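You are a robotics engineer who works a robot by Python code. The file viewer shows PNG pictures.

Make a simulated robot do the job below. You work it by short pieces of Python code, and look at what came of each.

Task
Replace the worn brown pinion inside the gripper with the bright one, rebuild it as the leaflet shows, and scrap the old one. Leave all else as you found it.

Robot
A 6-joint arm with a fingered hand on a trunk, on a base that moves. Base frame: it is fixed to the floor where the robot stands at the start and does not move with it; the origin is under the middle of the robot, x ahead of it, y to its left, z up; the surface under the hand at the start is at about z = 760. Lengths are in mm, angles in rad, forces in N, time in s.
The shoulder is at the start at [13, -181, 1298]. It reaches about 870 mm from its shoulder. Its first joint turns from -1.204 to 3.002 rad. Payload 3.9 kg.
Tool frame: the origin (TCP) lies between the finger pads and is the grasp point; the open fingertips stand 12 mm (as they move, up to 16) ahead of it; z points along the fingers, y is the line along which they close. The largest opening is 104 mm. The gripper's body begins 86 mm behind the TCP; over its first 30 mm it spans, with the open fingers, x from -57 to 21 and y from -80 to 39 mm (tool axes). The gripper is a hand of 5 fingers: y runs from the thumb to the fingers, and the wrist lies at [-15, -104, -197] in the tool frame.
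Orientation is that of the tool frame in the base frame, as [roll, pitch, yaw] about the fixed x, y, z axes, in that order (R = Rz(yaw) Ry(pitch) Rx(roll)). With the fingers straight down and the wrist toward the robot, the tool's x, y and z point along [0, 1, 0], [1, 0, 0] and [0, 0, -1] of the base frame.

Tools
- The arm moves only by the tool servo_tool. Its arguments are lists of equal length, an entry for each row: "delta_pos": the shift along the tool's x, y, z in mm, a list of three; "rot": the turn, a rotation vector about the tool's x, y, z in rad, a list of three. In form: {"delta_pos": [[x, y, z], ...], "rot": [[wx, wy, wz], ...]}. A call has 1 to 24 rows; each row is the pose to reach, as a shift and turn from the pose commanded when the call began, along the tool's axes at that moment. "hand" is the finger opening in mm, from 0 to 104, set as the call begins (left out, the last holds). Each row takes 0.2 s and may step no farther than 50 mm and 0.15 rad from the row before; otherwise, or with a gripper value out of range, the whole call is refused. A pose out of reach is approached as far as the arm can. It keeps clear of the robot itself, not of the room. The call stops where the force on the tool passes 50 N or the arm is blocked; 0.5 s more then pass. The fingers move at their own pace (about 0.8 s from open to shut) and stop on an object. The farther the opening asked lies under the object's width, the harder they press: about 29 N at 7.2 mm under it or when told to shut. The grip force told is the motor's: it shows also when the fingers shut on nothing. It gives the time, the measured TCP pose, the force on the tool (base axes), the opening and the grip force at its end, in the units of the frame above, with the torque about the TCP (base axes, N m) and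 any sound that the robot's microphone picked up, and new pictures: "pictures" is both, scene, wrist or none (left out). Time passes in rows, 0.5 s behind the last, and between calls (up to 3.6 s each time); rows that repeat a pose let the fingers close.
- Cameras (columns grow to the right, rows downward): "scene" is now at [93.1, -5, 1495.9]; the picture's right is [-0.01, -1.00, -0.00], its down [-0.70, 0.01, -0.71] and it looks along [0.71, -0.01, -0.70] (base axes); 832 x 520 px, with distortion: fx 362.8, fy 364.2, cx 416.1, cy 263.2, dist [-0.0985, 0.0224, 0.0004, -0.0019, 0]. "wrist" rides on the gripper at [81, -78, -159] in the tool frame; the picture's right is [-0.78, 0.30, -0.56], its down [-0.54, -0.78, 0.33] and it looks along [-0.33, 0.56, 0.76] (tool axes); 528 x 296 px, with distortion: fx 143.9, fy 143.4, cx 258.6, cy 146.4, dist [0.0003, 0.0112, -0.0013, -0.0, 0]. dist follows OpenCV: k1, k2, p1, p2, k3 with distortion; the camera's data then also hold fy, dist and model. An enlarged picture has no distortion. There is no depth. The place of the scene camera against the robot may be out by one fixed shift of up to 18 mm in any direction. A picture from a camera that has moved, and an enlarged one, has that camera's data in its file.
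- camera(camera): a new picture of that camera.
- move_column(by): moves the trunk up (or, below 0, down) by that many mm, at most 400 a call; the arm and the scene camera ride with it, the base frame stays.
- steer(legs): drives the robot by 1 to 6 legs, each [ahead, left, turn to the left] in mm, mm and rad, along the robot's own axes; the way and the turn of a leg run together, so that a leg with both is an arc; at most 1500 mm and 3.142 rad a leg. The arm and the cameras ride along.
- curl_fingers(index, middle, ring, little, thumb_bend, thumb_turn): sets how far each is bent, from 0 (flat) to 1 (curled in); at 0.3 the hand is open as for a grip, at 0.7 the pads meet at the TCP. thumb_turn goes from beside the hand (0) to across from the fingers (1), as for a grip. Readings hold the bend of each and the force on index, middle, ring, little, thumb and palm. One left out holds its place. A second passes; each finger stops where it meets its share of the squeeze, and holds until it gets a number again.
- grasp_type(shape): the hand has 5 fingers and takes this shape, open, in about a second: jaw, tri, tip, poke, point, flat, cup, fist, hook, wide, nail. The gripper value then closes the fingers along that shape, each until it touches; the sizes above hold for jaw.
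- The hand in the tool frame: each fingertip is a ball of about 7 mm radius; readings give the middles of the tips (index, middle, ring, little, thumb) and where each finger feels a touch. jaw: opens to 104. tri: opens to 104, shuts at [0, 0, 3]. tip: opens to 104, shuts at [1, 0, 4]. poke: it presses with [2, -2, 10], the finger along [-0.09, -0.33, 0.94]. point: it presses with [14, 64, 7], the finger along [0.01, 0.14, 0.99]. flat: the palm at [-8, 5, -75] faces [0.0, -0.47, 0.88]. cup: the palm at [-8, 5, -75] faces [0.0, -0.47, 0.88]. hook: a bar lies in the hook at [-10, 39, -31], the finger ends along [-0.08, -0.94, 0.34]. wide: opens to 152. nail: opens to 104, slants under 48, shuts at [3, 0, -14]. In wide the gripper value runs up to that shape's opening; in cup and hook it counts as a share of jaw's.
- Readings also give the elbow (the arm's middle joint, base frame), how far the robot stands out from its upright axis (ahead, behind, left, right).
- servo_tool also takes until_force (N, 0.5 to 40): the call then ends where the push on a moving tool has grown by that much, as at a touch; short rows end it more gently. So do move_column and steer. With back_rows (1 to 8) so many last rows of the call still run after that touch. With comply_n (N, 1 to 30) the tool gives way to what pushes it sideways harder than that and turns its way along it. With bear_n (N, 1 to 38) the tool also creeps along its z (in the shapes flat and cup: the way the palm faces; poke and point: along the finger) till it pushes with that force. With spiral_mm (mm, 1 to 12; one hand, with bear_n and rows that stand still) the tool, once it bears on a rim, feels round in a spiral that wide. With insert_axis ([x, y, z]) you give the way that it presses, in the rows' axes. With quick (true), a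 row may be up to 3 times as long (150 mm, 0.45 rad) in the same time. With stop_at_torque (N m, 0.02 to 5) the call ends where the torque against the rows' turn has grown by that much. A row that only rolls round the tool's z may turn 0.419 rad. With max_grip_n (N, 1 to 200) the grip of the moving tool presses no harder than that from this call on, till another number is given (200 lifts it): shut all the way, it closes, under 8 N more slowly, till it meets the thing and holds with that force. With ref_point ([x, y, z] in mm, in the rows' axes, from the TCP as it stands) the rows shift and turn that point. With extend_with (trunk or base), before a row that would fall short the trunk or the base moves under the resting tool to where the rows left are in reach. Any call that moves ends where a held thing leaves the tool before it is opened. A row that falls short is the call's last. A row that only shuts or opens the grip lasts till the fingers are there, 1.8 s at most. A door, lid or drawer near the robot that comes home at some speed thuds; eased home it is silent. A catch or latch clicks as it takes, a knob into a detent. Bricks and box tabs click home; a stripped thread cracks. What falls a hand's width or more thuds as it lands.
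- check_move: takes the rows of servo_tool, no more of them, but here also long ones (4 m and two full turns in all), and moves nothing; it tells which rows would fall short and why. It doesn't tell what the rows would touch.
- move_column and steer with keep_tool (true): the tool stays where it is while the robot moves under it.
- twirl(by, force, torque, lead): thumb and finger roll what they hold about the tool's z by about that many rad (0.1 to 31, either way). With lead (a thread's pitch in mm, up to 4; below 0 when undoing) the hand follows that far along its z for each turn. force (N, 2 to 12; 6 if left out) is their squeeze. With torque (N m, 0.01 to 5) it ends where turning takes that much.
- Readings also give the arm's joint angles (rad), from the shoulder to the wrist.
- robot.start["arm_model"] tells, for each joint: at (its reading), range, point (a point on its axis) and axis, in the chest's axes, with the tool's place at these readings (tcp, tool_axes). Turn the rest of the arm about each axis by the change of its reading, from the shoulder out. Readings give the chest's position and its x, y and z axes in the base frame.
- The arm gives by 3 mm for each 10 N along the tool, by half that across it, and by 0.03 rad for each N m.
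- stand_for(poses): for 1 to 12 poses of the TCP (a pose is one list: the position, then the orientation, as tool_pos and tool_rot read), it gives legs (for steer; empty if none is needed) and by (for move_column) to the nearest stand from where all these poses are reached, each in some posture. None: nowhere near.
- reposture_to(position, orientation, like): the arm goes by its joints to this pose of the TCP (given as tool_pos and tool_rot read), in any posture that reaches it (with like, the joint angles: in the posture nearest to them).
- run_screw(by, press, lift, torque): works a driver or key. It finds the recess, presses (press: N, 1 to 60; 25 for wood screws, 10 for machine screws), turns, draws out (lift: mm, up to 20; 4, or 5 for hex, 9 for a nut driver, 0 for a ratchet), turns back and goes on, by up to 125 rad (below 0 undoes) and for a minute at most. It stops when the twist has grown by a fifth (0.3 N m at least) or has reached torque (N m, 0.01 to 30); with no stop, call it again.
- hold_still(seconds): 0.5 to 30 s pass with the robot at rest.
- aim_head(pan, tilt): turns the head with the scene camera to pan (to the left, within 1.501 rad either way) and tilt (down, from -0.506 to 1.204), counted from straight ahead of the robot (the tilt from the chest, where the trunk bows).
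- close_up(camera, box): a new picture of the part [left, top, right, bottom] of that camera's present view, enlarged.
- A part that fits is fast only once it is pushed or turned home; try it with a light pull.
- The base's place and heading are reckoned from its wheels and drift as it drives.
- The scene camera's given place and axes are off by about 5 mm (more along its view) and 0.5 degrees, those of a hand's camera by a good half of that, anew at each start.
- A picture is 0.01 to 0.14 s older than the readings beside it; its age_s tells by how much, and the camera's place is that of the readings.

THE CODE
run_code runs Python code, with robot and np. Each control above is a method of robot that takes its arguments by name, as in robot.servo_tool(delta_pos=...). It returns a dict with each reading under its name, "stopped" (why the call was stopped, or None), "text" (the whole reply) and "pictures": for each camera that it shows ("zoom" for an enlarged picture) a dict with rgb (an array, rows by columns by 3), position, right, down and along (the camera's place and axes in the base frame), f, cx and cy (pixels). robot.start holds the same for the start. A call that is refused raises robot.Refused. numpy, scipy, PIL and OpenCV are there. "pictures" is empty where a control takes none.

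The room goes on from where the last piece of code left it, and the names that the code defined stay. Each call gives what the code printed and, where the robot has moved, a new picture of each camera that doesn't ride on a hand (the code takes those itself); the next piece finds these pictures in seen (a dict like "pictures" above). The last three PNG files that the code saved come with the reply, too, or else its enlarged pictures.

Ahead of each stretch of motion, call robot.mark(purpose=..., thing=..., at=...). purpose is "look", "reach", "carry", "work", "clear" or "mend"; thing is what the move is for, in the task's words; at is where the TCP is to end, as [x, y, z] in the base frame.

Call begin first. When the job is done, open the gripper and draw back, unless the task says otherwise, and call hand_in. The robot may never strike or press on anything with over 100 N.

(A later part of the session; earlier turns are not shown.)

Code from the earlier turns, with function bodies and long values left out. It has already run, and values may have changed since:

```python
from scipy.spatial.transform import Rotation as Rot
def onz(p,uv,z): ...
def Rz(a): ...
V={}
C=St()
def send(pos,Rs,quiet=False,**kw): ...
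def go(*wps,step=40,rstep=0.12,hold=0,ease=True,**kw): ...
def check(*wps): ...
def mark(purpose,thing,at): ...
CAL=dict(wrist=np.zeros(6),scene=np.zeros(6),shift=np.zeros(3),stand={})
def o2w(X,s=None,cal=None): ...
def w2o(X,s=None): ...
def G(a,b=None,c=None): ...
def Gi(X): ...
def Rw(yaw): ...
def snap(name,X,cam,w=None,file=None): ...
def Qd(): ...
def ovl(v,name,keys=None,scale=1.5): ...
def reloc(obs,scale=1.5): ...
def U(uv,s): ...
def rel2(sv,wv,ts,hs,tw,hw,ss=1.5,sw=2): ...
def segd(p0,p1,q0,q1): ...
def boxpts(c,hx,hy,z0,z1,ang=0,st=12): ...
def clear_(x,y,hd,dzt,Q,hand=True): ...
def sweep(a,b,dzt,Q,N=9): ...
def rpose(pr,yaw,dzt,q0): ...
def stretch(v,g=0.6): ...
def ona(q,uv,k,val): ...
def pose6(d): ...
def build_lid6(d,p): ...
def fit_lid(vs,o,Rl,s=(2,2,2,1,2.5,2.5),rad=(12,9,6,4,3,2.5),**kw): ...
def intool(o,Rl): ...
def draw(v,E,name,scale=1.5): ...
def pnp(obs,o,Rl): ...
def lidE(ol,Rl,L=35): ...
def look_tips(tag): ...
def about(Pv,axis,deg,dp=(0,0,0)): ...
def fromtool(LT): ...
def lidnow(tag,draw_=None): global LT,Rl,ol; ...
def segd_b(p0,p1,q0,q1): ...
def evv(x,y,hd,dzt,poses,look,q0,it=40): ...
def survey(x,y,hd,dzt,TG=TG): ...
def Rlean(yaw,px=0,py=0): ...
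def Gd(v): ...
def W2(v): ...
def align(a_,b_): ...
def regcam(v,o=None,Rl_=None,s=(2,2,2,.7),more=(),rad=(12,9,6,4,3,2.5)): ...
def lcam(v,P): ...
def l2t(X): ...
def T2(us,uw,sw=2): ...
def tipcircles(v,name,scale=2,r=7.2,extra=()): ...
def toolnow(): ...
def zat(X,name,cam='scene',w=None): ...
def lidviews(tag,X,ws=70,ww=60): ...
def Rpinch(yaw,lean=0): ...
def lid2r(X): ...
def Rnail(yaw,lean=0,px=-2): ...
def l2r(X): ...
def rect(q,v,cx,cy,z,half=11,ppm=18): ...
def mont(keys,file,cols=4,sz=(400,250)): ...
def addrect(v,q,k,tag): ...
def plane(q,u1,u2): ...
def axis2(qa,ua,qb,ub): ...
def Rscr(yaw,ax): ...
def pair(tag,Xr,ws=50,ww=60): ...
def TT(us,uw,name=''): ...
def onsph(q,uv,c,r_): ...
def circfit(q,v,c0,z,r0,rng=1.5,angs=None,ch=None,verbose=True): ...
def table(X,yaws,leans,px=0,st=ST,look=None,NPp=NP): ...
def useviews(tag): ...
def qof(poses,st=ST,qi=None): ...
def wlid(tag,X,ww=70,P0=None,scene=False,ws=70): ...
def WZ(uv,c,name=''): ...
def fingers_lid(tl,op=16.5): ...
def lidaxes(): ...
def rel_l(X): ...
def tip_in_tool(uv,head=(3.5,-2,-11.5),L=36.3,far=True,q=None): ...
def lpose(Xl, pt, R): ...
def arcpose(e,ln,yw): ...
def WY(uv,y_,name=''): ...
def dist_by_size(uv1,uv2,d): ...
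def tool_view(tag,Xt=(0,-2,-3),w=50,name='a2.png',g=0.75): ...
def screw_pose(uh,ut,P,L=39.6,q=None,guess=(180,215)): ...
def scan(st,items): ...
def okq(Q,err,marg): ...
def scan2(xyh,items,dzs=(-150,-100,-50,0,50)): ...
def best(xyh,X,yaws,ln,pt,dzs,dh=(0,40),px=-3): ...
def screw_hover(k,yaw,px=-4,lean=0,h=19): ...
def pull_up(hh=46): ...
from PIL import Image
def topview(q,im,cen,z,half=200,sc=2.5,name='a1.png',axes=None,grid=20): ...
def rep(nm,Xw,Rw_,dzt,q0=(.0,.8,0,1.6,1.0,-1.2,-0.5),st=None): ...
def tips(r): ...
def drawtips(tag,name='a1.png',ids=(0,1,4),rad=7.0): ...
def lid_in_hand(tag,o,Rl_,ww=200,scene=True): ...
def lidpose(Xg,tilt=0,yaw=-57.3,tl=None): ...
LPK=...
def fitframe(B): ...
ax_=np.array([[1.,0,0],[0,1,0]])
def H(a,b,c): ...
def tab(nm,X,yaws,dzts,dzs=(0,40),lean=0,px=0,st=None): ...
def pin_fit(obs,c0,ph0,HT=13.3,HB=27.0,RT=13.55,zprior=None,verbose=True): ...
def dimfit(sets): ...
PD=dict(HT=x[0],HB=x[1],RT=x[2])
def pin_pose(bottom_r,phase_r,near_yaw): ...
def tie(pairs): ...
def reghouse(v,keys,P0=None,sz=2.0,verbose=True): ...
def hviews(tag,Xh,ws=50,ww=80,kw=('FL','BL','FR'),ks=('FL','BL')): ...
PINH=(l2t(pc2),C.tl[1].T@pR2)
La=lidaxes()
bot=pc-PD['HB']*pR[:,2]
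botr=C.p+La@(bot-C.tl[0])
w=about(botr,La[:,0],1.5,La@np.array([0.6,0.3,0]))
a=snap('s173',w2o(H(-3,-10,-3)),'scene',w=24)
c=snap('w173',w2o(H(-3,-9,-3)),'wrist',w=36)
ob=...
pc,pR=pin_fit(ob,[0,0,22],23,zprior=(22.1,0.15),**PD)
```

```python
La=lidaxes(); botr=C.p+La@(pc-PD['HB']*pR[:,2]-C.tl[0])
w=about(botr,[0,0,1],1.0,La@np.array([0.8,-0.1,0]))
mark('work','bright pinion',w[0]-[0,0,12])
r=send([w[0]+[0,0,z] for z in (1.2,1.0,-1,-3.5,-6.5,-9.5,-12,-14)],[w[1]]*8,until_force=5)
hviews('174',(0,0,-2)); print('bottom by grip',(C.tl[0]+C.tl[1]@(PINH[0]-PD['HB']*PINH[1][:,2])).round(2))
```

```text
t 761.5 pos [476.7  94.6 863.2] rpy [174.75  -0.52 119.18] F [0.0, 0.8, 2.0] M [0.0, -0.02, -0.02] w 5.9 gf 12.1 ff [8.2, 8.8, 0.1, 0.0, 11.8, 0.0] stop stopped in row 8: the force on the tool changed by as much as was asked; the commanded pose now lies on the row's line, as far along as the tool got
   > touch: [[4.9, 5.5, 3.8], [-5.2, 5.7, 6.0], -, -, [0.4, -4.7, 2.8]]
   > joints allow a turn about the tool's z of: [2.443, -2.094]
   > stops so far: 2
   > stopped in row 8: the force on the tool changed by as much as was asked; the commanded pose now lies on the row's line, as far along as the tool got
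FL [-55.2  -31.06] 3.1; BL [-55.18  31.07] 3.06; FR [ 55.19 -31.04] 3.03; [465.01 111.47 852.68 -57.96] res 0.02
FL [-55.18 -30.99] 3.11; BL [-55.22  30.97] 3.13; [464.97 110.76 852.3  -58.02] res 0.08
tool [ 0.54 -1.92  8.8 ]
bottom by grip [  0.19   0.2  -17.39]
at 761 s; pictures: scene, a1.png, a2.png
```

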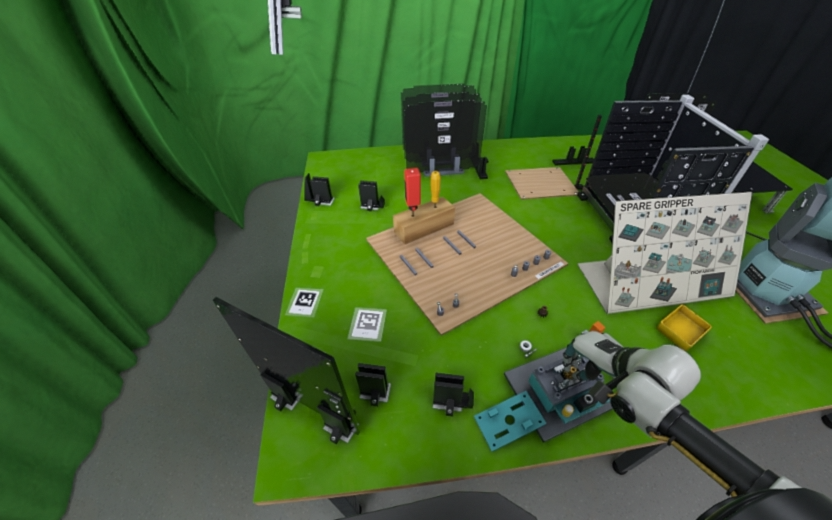

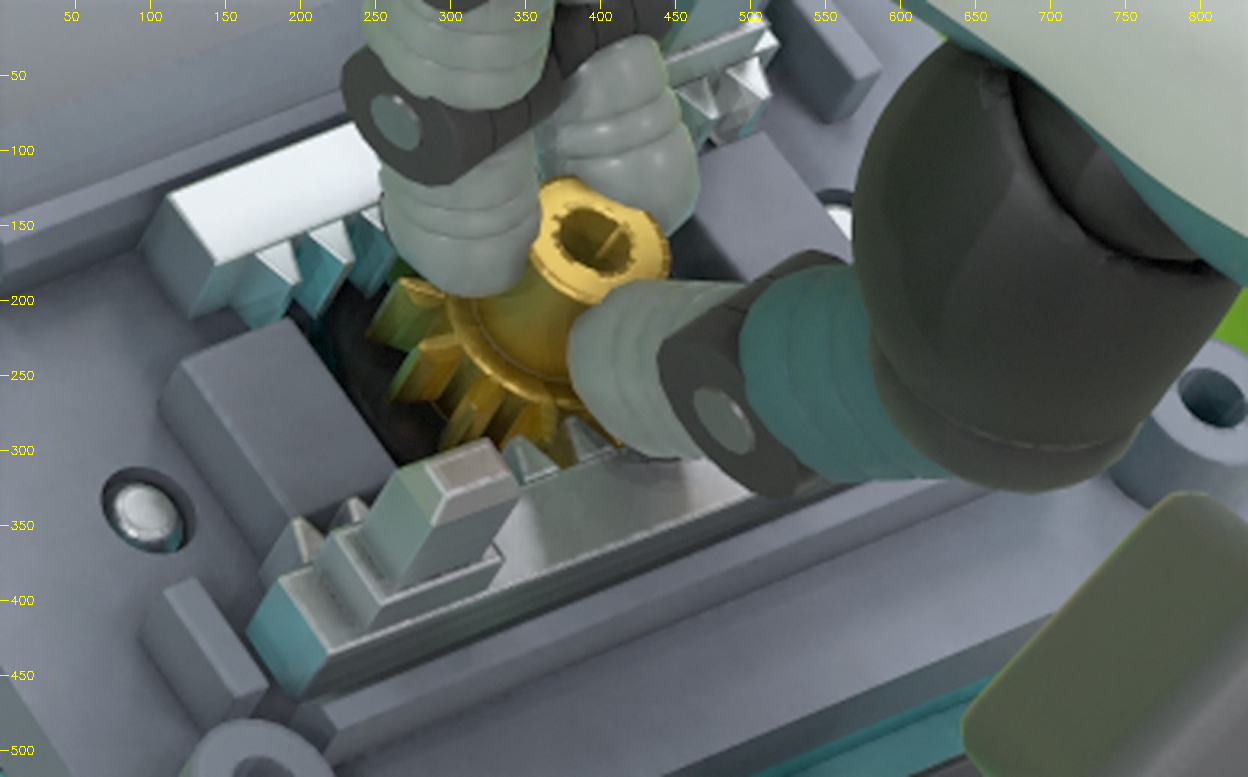

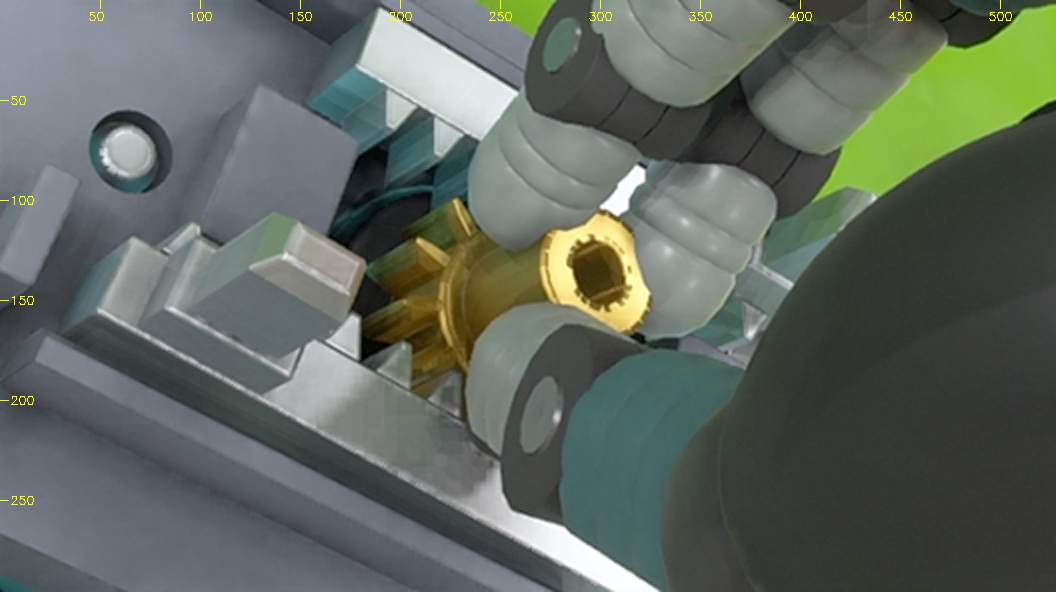

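```python
for z in (9,10,11): print(z,onz(C.qs,U((594,241),1.5),z).round(2),onz(C.qw,U((598,273),2),z).round(2))
La=lidaxes(); axr=C.p+La@(np.array([0,0,10.])-C.tl[0])
ws_=[about(axr,[0,0,1],-a_,[0,0,-0.6]) for a_ in (3,7,10)]
mark('work','bright pinion',ws_[-1][0])
r=send([w_[0] for w_ in ws_],[w_[1] for w_ in ws_])
hviews('175',(0,0,-2),ws=60,ww=90)
im=stretch(V['s175'],0.7); Image.fromarray(topview(C.qs,im,(0,0),-4.7,half=46,sc=9,name=None,axes=ax_,grid=5)).resize((1104,1104),Image.LANCZOS).save('a1.png')
```

```text
9 [ 0.75 -0.35  9.  ] [ 1.12 -0.15  9.  ]
10 [ 0.12 -0.67 10.  ] [ 0.58 -0.76 10.  ]
11 [-0.5 -1.  11. ] [ 0.04 -1.37 11.  ]
t 762.3 pos [475.3  94.2 862.2] rpy [174.69  -0.63 109.26] F [0.8, 1.0, 2.7] M [0.0, -0.05, 0.03] w 6.0 gf 11.9 ff [8.4, 8.9, 0.0, 0.0, 11.0, 0.0] stop None
   > touch: [[5.3, 6.2, 3.8], [-4.8, 5.3, 6.2], -, -, [-0.3, -5.8, 3.2]]
   > joints allow a turn about the tool's z of: [2.269, -2.269]
   > stops so far: 2
FL [-55.04 -30.98] 3.1; BL [-55.36  31.04] 3.05; FR [ 54.95 -31.1 ] 2.62; [464.67 109.9  852.38 -58.09] res 0.18
FL [-55.19 -30.98] 3.1; BL [-55.22  30.97] 3.13; [465.05 110.75 852.3  -58.04] res 0.08
tool [ 0.11 -2.08  8.75]
at 762 s; pictures: scene, a2.png, a1.png
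```

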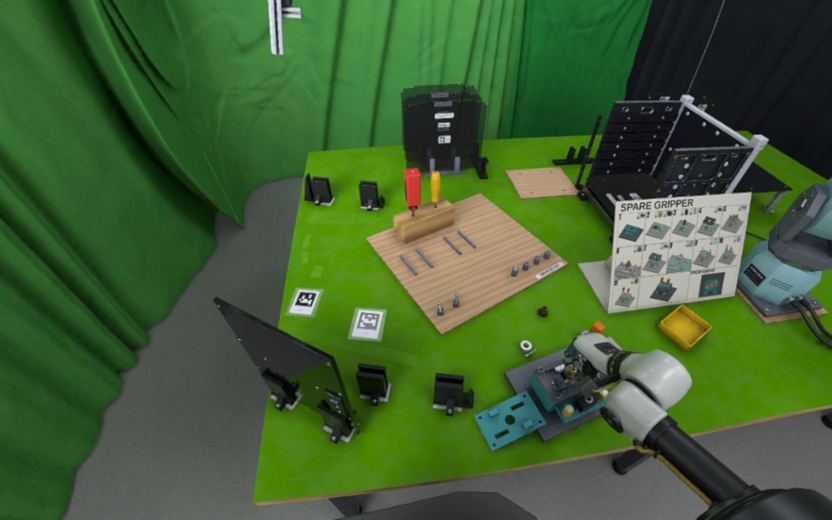

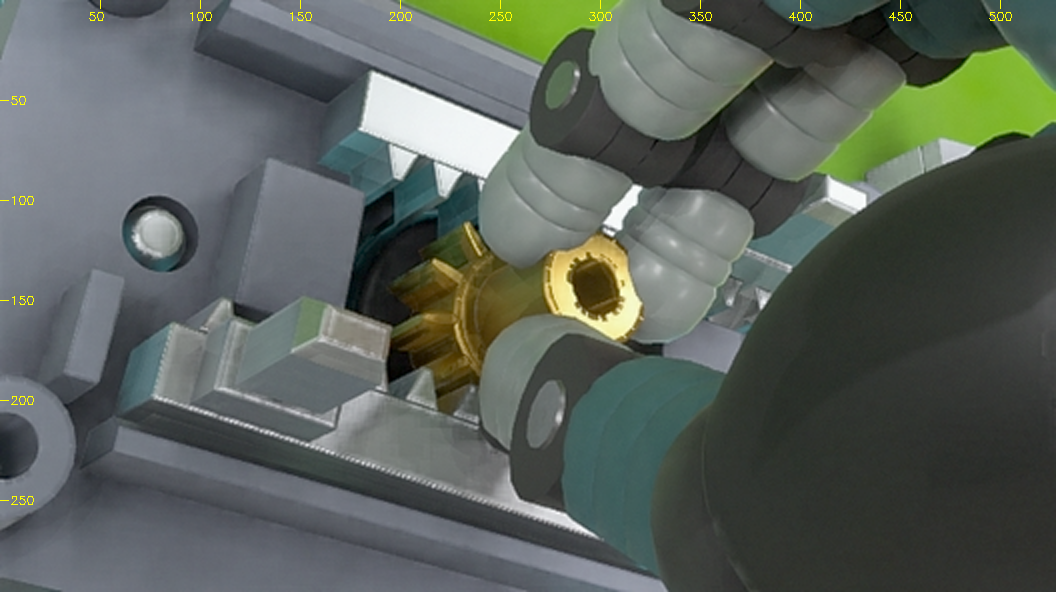

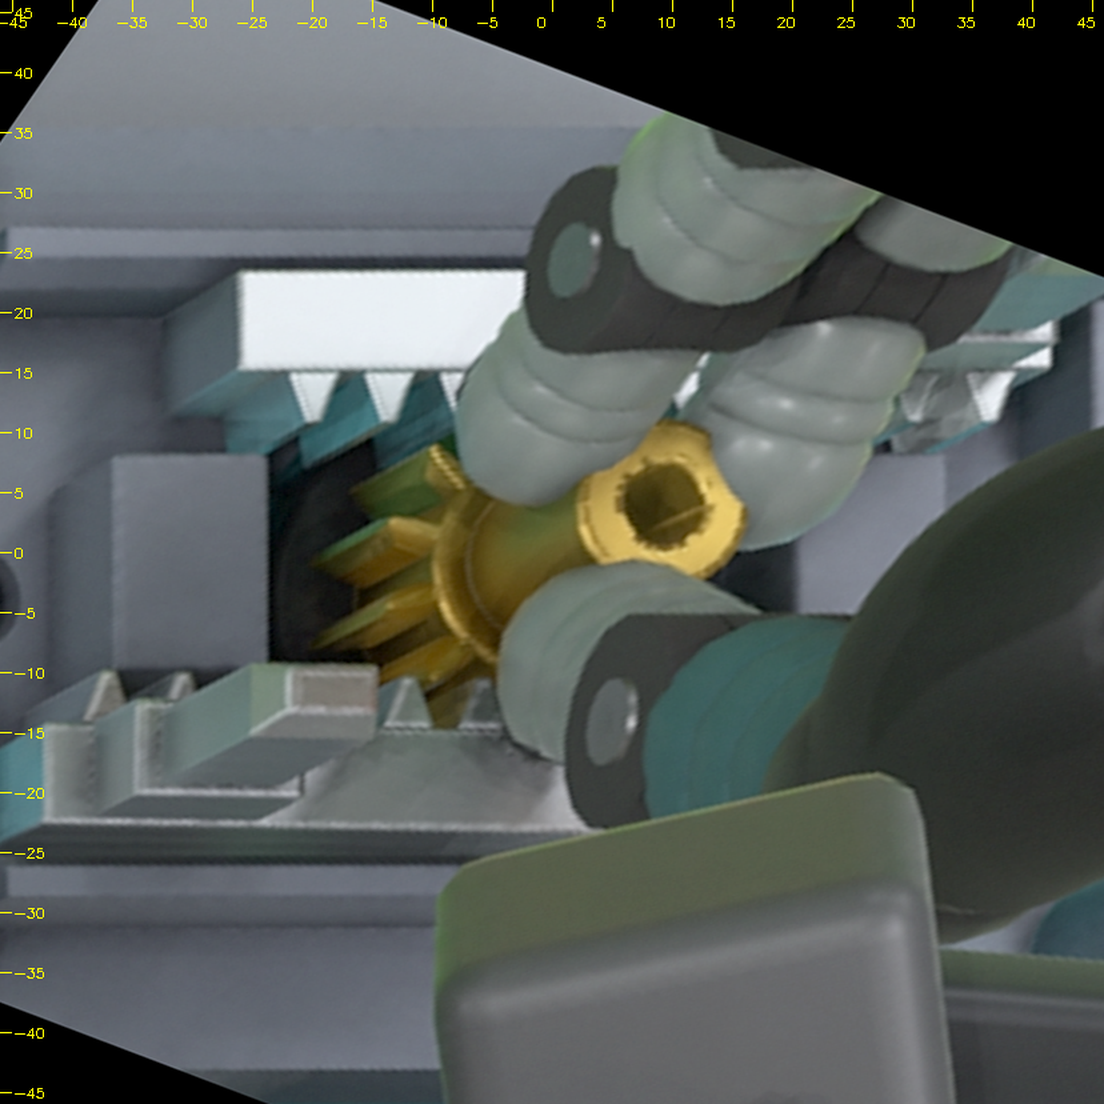

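```python
mark('clear','bright pinion',C.p+[0,0,30])
p0=C.p+[0,0,0.6]
r=send([p0,p0+[0,0,0.5],p0+[0,0,2]],[C.R]*3,hand=30)
a=snap('s176',w2o(H(0,0,-2)),'scene',w=60); ovl(a,'a1.png',keys=['x']); c=snap('w176',w2o(H(0,0,-2)),'wrist',w=90); ovl(c,'a2.png',keys=['x'],scale=2)
print(Gi(LPK[0]),Rot.from_matrix(LPK[1]).as_euler('xyz',degrees=True))
```

```text
t 764.3 pos [474.1  93.5 863.8] rpy [174.92  -0.74 109.32] F [-1.1, 0.8, -0.2] M [0.0, 0.0, -0.01] w 31.5 gf 0.1 ff [0.0, 0.0, 0.1, 0.1, 0.1, 0.1] stop None
   > joints allow a turn about the tool's z of: [2.269, -2.269]
   > stops so far: 2
[-141.26  -16.73  -81.43] [  0.18  -6.87 -56.63]
at 764 s; pictures: scene, a1.png, a2.png
```

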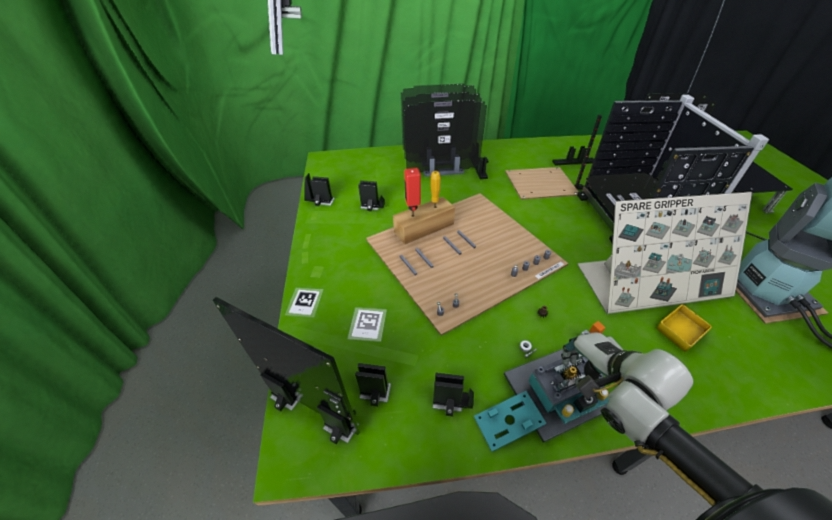

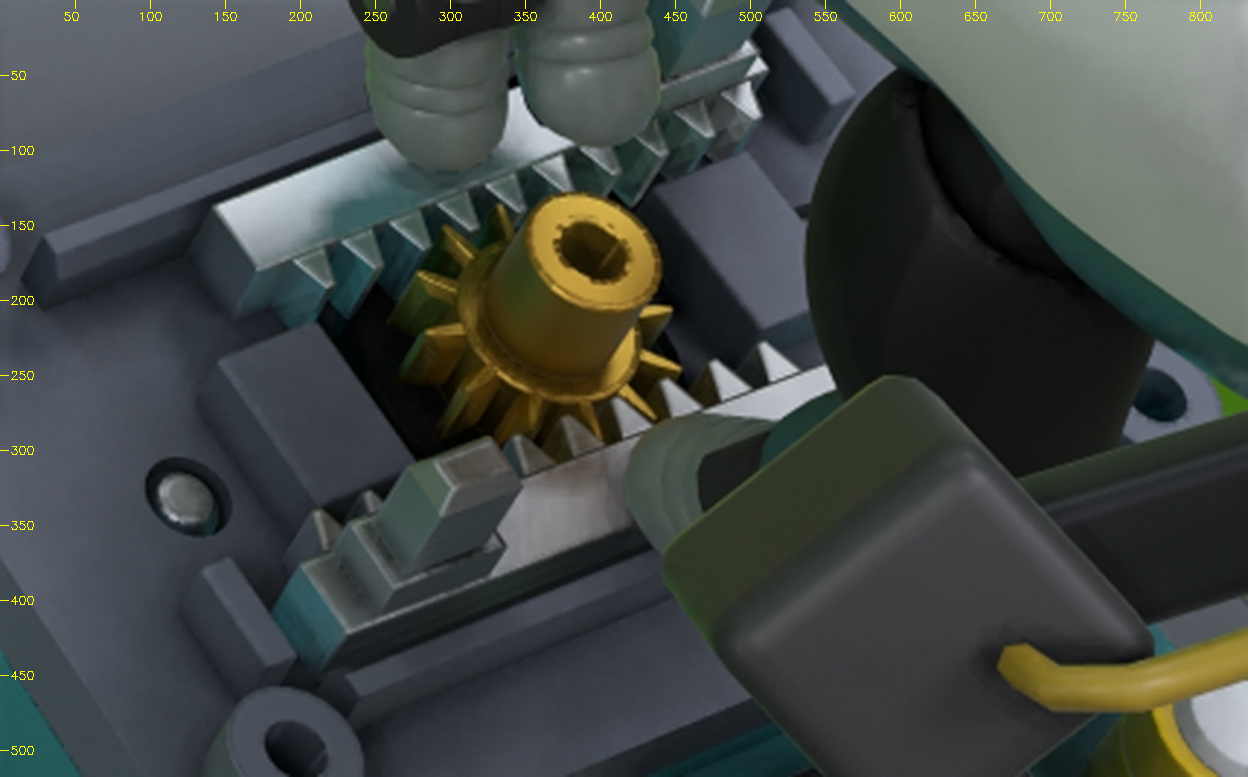

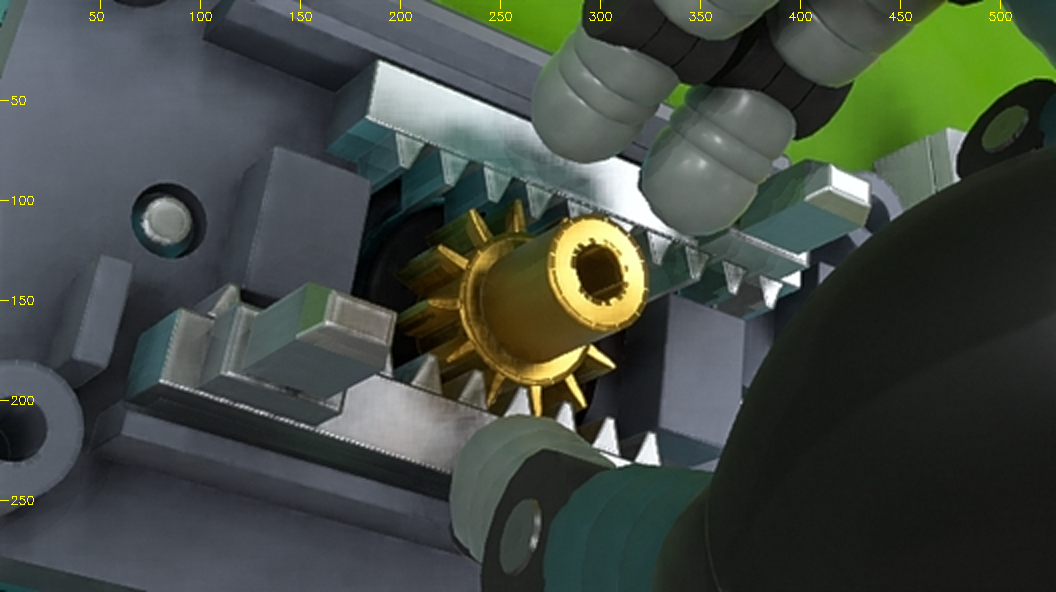

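```python
a=snap('s177',w2o(LPK[0]),'scene',w=110); ovl(a,'a1.png',keys=['x'])
R0=Rz(np.radians(-56.8))@Rot.from_rotvec([0,np.radians(-5.3),0]).as_matrix()
for sz in ((3,3,.2,1.5,.2,.2),(3,3,2,1.5,2,2)):
    P=fit_lid([a],np.r_[LPK[0][:2],770.6],R0,s=sz); print(Gi(P[0]).round(1),Rot.from_matrix(P[1]).as_euler('xyz',degrees=True).round(2))
P=fit_lid([a,V['w157']],np.r_[LPK[0][:2],770.6],R0,s=(3,3,2,1.5,2,2)); print(Gi(P[0]).round(1),Rot.from_matrix(P[1]).as_euler('xyz',degrees=True).round(2))
```

```text
n [614] med 0.40 x=375.14(0.10) y=222.89(0.08) z=770.54(0.19) yaw=-56.48(0.07) rx=-4.67(0.17) ry=-2.89(0.16)
[-141.3  -16.6  -81.8] [ -0.17  -5.49 -56.48]
n [618] med 0.13 x=375.66(0.33) y=222.83(0.15) z=768.81(0.82) yaw=-56.84(0.08) rx=-6.07(0.26) ry=-3.77(0.33)
[-141.   -16.2  -83.5] [ -0.17  -7.14 -56.83]
n [617, 373] med 0.38 x=375.13(0.18) y=223.00(0.08) z=770.26(0.41) yaw=-56.73(0.07) rx=-5.65(0.23) ry=-3.50(0.27)
[-141.4  -16.5  -82.1] [ -0.18  -6.65 -56.72]
at 764 s; pictures: a1.png
```

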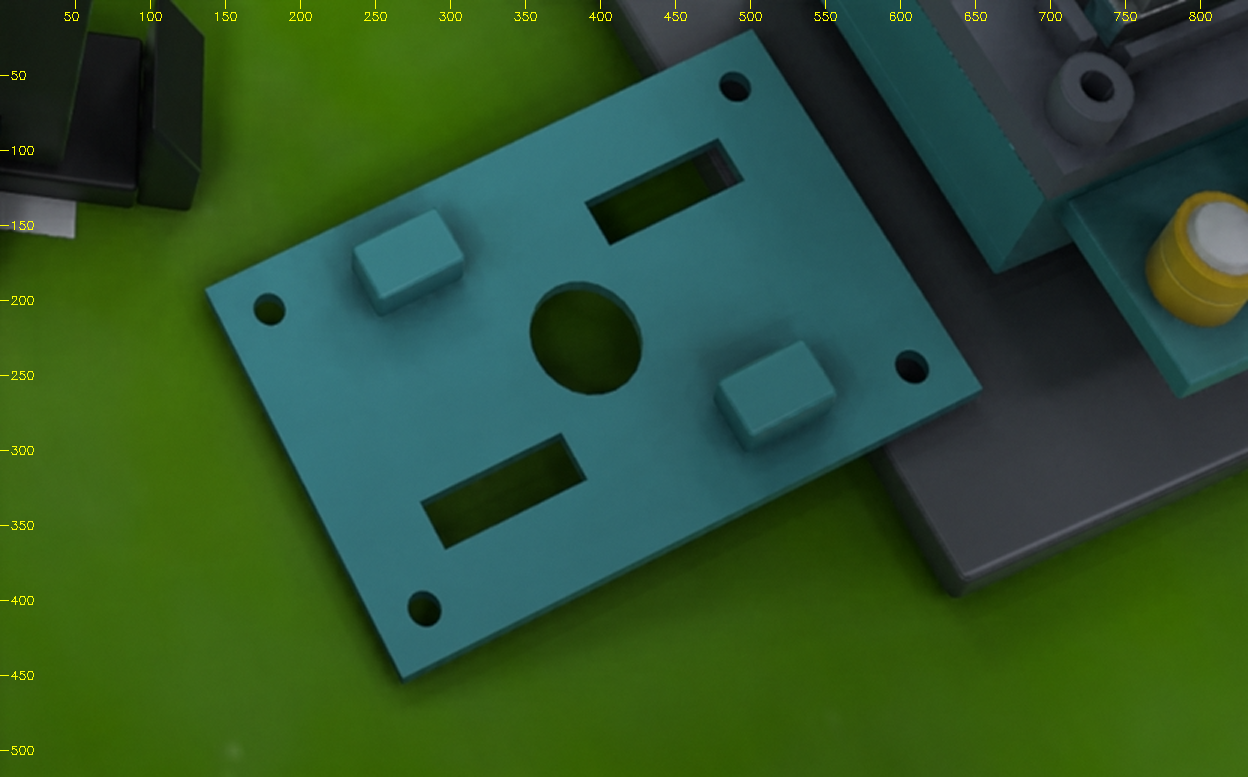

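```python
LPK=(P[0],Rz(np.radians(-56.75))@Rot.from_rotvec([0,np.radians(-6.9),0]).as_matrix())
FL_=np.diag([-1.,1,-1])
def on_lid(P,X): return (w2o(P[0]+P[1]@np.array(X,float)),W2(P[1]@FL_))
hv=on_lid(LPK,(9.5,0.5,20))
wps=[(w2o(H(-5,0,42)),Rw(116)),(w2o(G(-90,-8,44)),Rw(122)),(w2o(G(-132,-14,5)),hv[1]),hv]
t=check(*wps,on_lid(LPK,(9.5,0.5,0)))
if 'every row' in t:
    mark('reach','gripper lid',on_lid(LPK,(9.5,0.5,0))[0])
    r=go((C.p+[0,0,22],),step=22,ease=False,quiet=True)
    r=go(*wps,step=40,hand=88,max_grip_n=200)
    print(r['fingertips'],r['joint angles'])
    def lid_rel(tag,P0,s=(3,3,3,1.5,.3,.3),ww=200):
        c=snap('w'+tag,w2o(P0[0]),'wrist',w=ww); P=fit_lid([c],P0[0],P0[1],s=s)
        p,R=toolnow(); tl=((o2w(p)-P[0])@P[1],P[1].T@Rz(CAL['stand'][C.stand][2])@R)
        print('tool in lid',tl[0].round(2),Rot.from_matrix(tl[1]@FL_).as_rotvec(degrees=True).round(2)); ovl(c,'a2.png',keys=['x'],scale=2); return P,tl
    P_,tl_=lid_rel('178',LPK)
    a=snap('s178',w2o(H(0,0,0)),'scene',w=90); ovl(a,'a1.png',keys=['x'])
```

```text
every row is in reach
t 767.0 pos [393.8 205.7 790.5] rpy [-179.85    6.53  121.47] F [0.1, 0.4, 0.5] M [-0.03, 0.0, 0.01] w 89.1 gf 0.1 ff [0.1, 0.0, 0.0, 0.0, 0.0, 0.0] stop None
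   > joints allow a turn about the tool's z of: [0.349, -2.094]
   > stops so far: 2
[[9.0, 51.2, 4.0], [-8.9, 50.7, 4.7], [-24.8, -6.9, -55.8], [-35.4, -8.7, -61.0], [0.4, -52.5, 3.0]] [-0.407, 0.194, 0.0, 1.92, 0.141, -0.853, -0.134]
n [454] med 0.14 x=374.57(0.22) y=223.97(0.10) z=772.36(0.46) yaw=-56.69(0.16) rx=-5.84(0.27) ry=-3.85(0.26)
tool in lid [10.47 -0.58 16.49] [-0.1   0.47 -0.02]
at 767 s; pictures: scene, a2.png, a1.png
```

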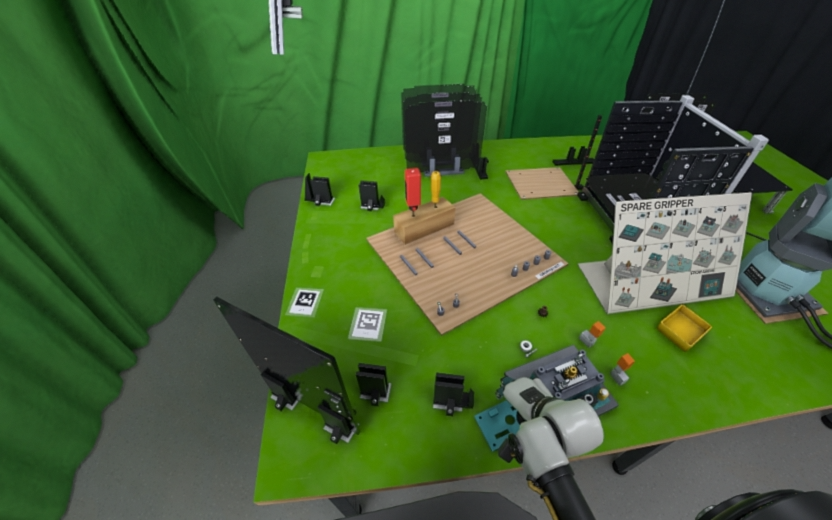

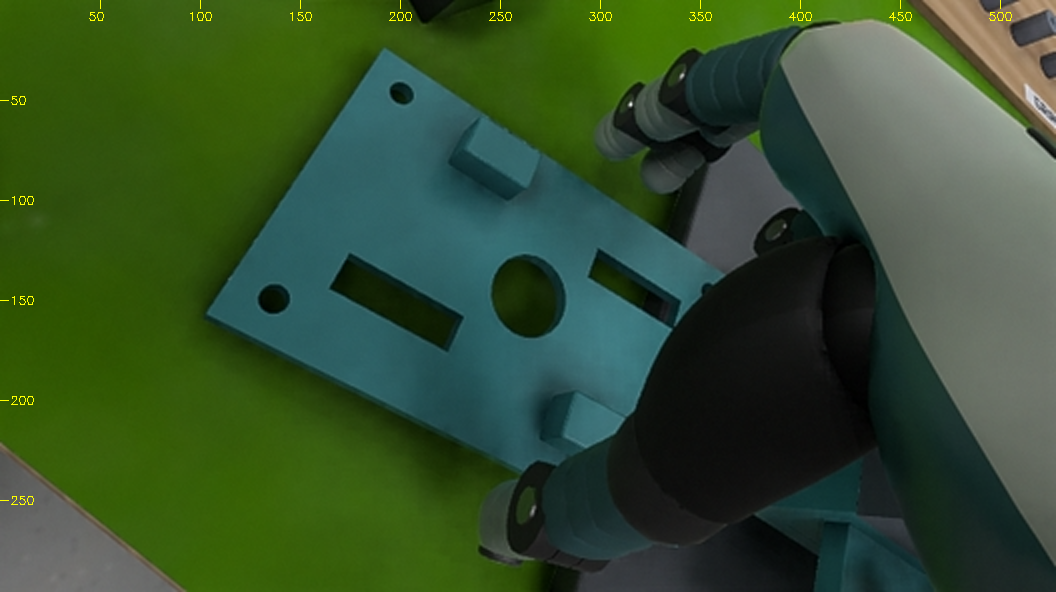

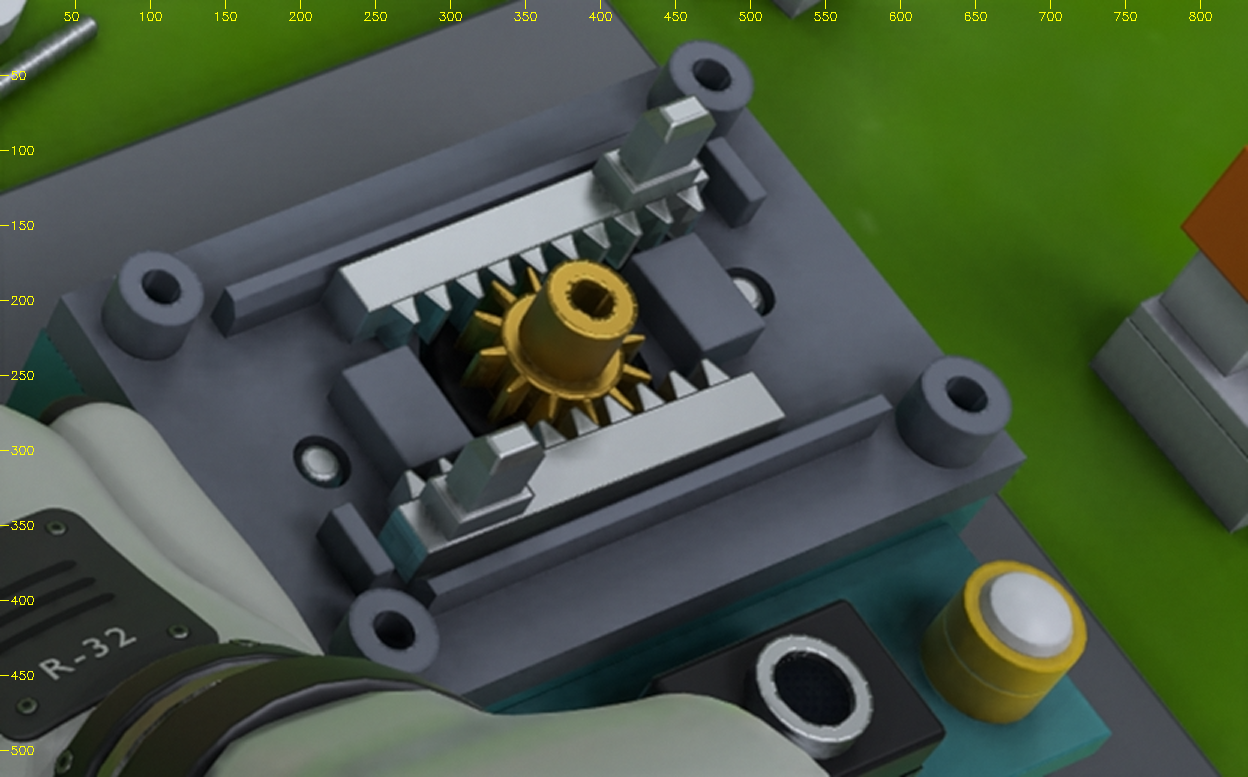

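```python
Ps=reghouse(V['s178'],('FL','BL','FR','BR'),sz=0.02); HF2=Ps; ql=lcam(V['s178'],Ps)
for nm,uv in (('back rack BL',(339,268)),('back rack FL',(367,311)),('front rack BR',(753,372)),('front rack FR',(785,415)),('front rack FL',(428,546))): print(nm,onz(ql,U(uv,1.5),-4.7).round(1))
c_,r_=circfit(ql,V['s178'],(0,0,0),10,6.9,rng=1.2)
Image.fromarray(topview(ql,stretch(V['s178'],.8),(0,0),0.8,half=50,sc=10,name=None,axes=ax_,grid=5)).save('a1.png')
La_=W2(P_[1]); pe=C.p+La_@(np.array([9.0,0.5,0.1])-tl_[0])
mark('reach','gripper lid',pe)
r=go((pe+[0,0,6],),step=11,ease=False,quiet=True)
r=go((pe,),step=3,until_force=3,ease=False)
P_,tl_=lid_rel('179',P_); print(r['fingertips'])
```

```text
FL [-54.94 -30.93] 3.14; BL [-54.97  30.98] 3.13; FR [ 54.94 -31.02] 3.12; BR [54.93 30.9 ] 3.13; [465.01 110.87 852.3  -57.95] res 0.27
back rack BL [-25.7  23.4  -4.7]
back rack FL [-26.   15.4  -4.7]
front rack BR [ 25.6 -15.7  -4.7]
front rack FR [ 25.4 -23.6  -4.7]
front rack FL [-41.5 -21.5  -4.7]
centre [ 0.14 -0.79] r 6.704 med 0.115
t 768.3 pos [394.4 204.1 775.5] rpy [-179.97    6.53  121.41] F [-0.4, -0.2, -0.1] M [-0.02, 0.04, -0.01] w 89.1 gf 0.1 ff [0.1, 0.0, 0.0, 0.0, 0.1, 0.1] stop None
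   > joints allow a turn about the tool's z of: [0.349, -2.094]
   > stops so far: 2
n [434] med 0.14 x=375.50(0.21) y=224.49(0.09) z=772.97(0.41) yaw=-56.82(0.16) rx=-5.92(0.26) ry=-3.93(0.26)
tool in lid [ 8.44 -0.09  0.33] [-0.09  0.54 -0.1 ]
[[9.0, 51.2, 4.0], [-8.9, 50.7, 4.7], [-24.8, -6.9, -55.8], [-35.4, -8.7, -61.0], [0.4, -52.5, 3.0]]
at 768 s; pictures: scene, a1.png, a2.png
```

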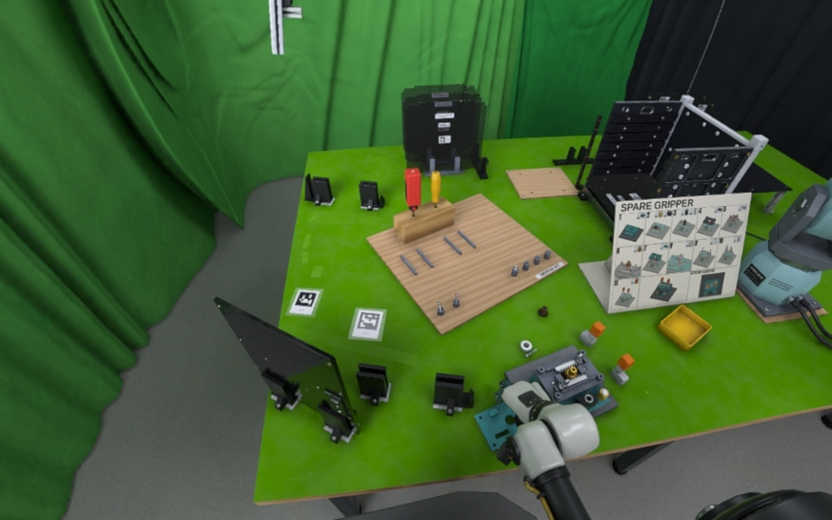

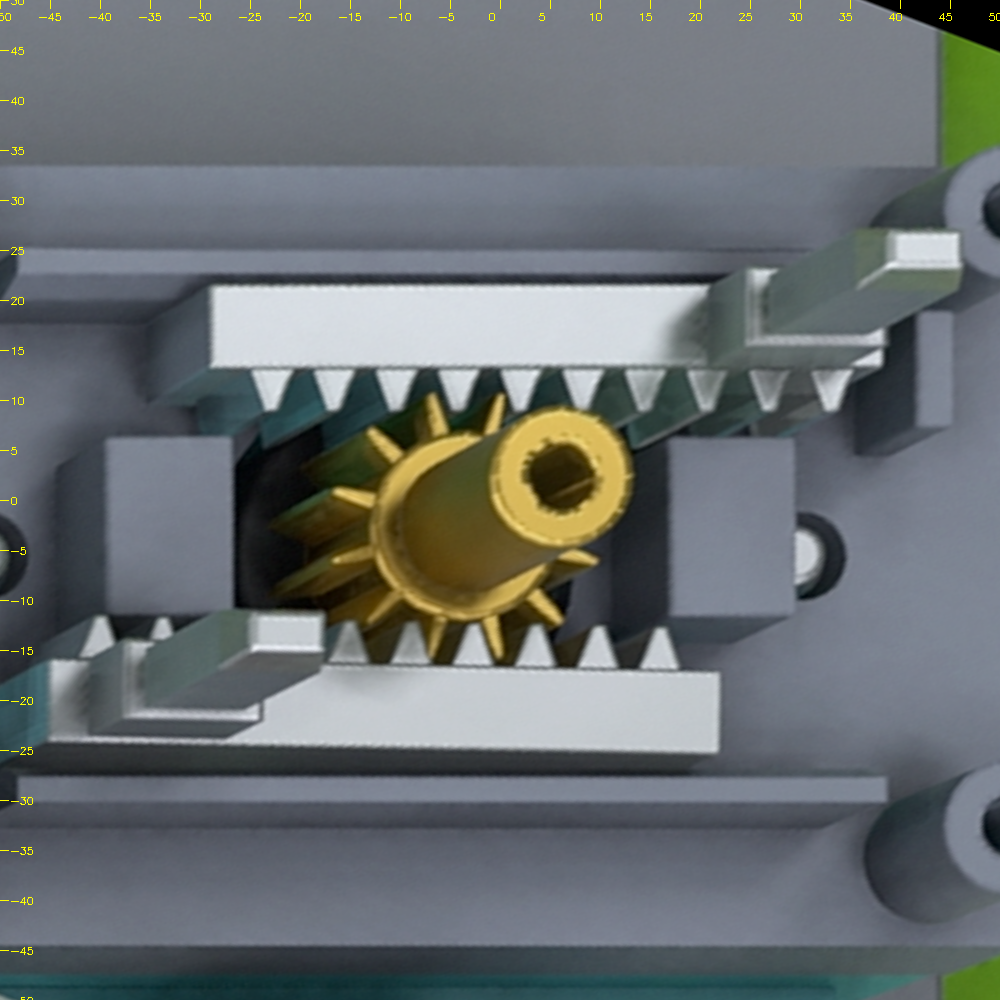

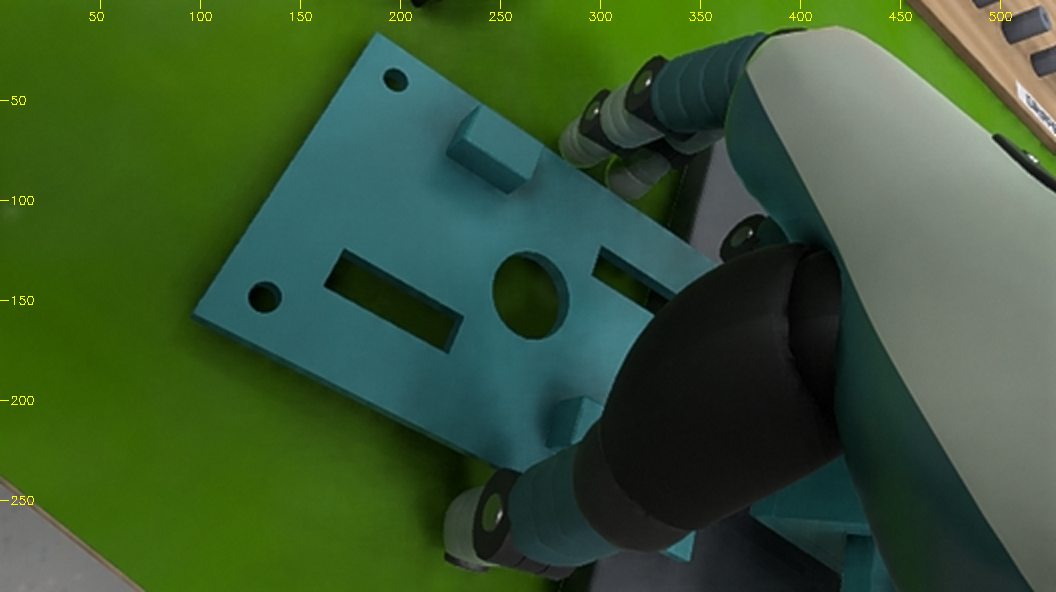

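```python
pg=C.p+W2(P_[1])@np.array([1.0,0.5,-0.2])
mark('reach','gripper lid',pg)
r=send([pg]*3,[C.R]*3,hand=0,max_grip_n=200)
ff=r['finger forces']; print(r['fingertips'])
if 66<r['grip_width']<80 and min(ff[0],ff[1],ff[4])>7:
    P_,tl_=lid_rel('180',P_,s=(3,3,3,1.5,1,1))
    def lidposeH(X,tilt=0,dyaw=0,tl=None):
        tl=tl_ if tl is None else tl
        R=HF2[1]@Rz(np.radians(dyaw))@Rot.from_rotvec([0,np.radians(tilt),0]).as_matrix(); o=HF2[0]+HF2[1]@np.array(X,float)
        return (w2o(o+R@tl[0]),W2(R@tl[1]))
    wps=[(C.p+[0,0,12],C.R),lidposeH((-143,-15,-20),-3,0.8),lidposeH((-132,-12,22),0,0.5),lidposeH((-105,-8,34)),lidposeH((-20,0,34)),lidposeH((0,0.9,30))]
    check(*wps)
```

```text
t 769.4 pos [395.4 203.5 774.5] rpy [-179.85    6.53  121.47] F [-0.2, 0.4, -0.6] M [0.01, -0.01, 0.02] w 75.8 gf 28.7 ff [6.9, 8.3, 0.1, 0.0, 15.4, 0.0] stop None
   > mean force: [-0.13, -0.17, 0.19]
   > touch: [[9.5, 40.8, 4.1], [-8.8, 40.6, 2.8], -, -, [0.0, -39.0, 3.6]]
   > joints allow a turn about the tool's z of: [0.349, -2.094]
   > stops so far: 2
[[9.7, 46.1, 3.5], [-8.7, 45.9, 2.5], [-25.5, -6.5, -57.5], [-35.8, -7.7, -62.6], [0.9, -44.2, 3.5]]
at 769 s; pictures: scene
```

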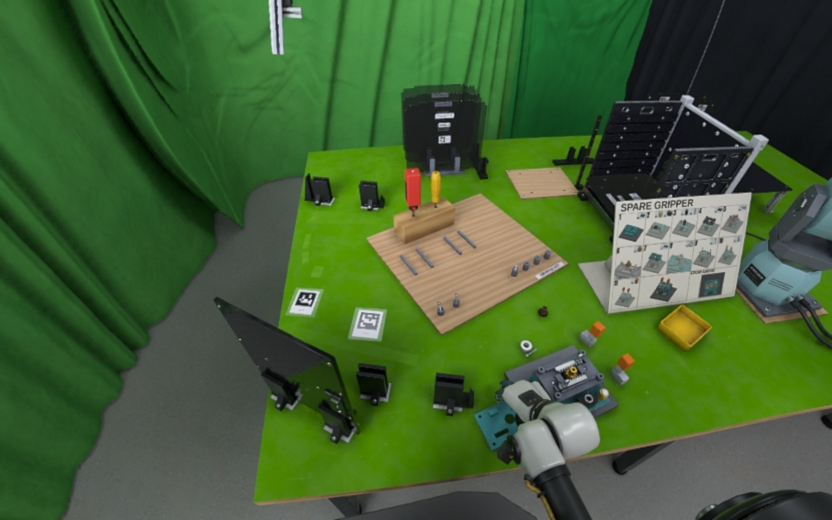

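```python
P_,tl_=lid_rel('180',P_,s=(3,3,3,1.5,1,1))
def lidposeH(X,tilt=0,dyaw=0,tl=None):
    tl=tl_ if tl is None else tl
    R=HF2[1]@Rz(np.radians(dyaw))@Rot.from_rotvec([0,np.radians(tilt),0]).as_matrix(); o=HF2[0]+HF2[1]@np.array(X,float)
    return (w2o(o+R@tl[0]),W2(R@tl[1]))
wps=[lidposeH((-143,-15,-30),-3.5,0.8),lidposeH((-134,-12,20),0,0.5),lidposeH((-108,-8,35)),lidposeH((-25,0,35)),lidposeH((0,0.9,31))]
t=check(*wps)
if 'every row' in t:
    mark('carry','gripper lid',lidposeH((0,0.5,0))[0])
    r=send([C.p+[0,0,z] for z in (1,5,14)],[C.R]*3)
    ff=r['finger forces']
    Pq,tq=lid_rel('181',(P_[0]+[0,0,14],P_[1]),s=(3,3,3,1.5,2,2))
    if min(ff[0],ff[1],ff[4])>9 and abs(tq[0][2]-tl_[0][2])<1.8:
        r=go(*wps,step=34)
        P_,tl_=lid_rel('182',(HF2[0]+[0,0,31],HF2[1]),s=(3,3,3,1.5,2,2))
        a=snap('s182',w2o(H(-15,0,12)),'scene',w=90); ovl(a,'a1.png',keys=['x'])
```

```text
n [406] med 0.12 x=376.32(0.26) y=224.90(0.10) z=772.34(0.54) yaw=-56.82(0.19) rx=-6.18(0.45) ry=-4.16(0.47)
tool in lid [ 9.99 -0.86 -0.29] [-0.26  0.84 -0.04]
every row is in reach
t 770.6 pos [395.6 203.5 787.7] rpy [-179.97    6.53  121.41] F [-0.4, 0.5, -1.1] M [0.0, 0.01, 0.0] w 73.2 gf 28.5 ff [13.4, 14.9, 0.1, 0.0, 28.4, 0.0] stop None
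   > touch: [[8.1, 40.8, 4.0], [-8.8, 41.2, 4.4], -, -, [0.1, -39.0, 2.4]]
   > joints allow a turn about the tool's z of: [0.349, -2.094]
   > stops so far: 2
n [405] med 0.11 x=376.98(0.27) y=226.24(0.10) z=787.18(0.58) yaw=-56.78(0.20) rx=-6.91(0.50) ry=-4.56(0.53)
tool in lid [ 9.66 -0.89 -0.1 ] [-0.11  1.7   0.03]
t 773.0 pos [480.3  88.1 881.4] rpy [-179.85   -1.09  120.26] F [0.5, -0.2, -1.0] M [-0.01, 0.02, -0.02] w 73.2 gf 28.4 ff [13.4, 15.1, 0.0, 0.1, 28.4, 0.0] stop None
   > touch: [[8.3, 42.0, 3.8], [-9.1, 41.0, 4.3], -, -, [0.0, -39.6, 4.1]]
   > joints allow a turn about the tool's z of: [2.269, -1.745]
   > stops so far: 2
n [402] med 0.12 x=464.70(0.24) y=112.01(0.13) z=880.62(0.59) yaw=-58.15(0.20) rx=-1.04(0.50) ry=-0.36(0.52)
tool in lid [ 9.61 -0.69 -0.36] [0.08 2.05 0.11]
at 773 s; pictures: scene, a2.png, a1.png
```

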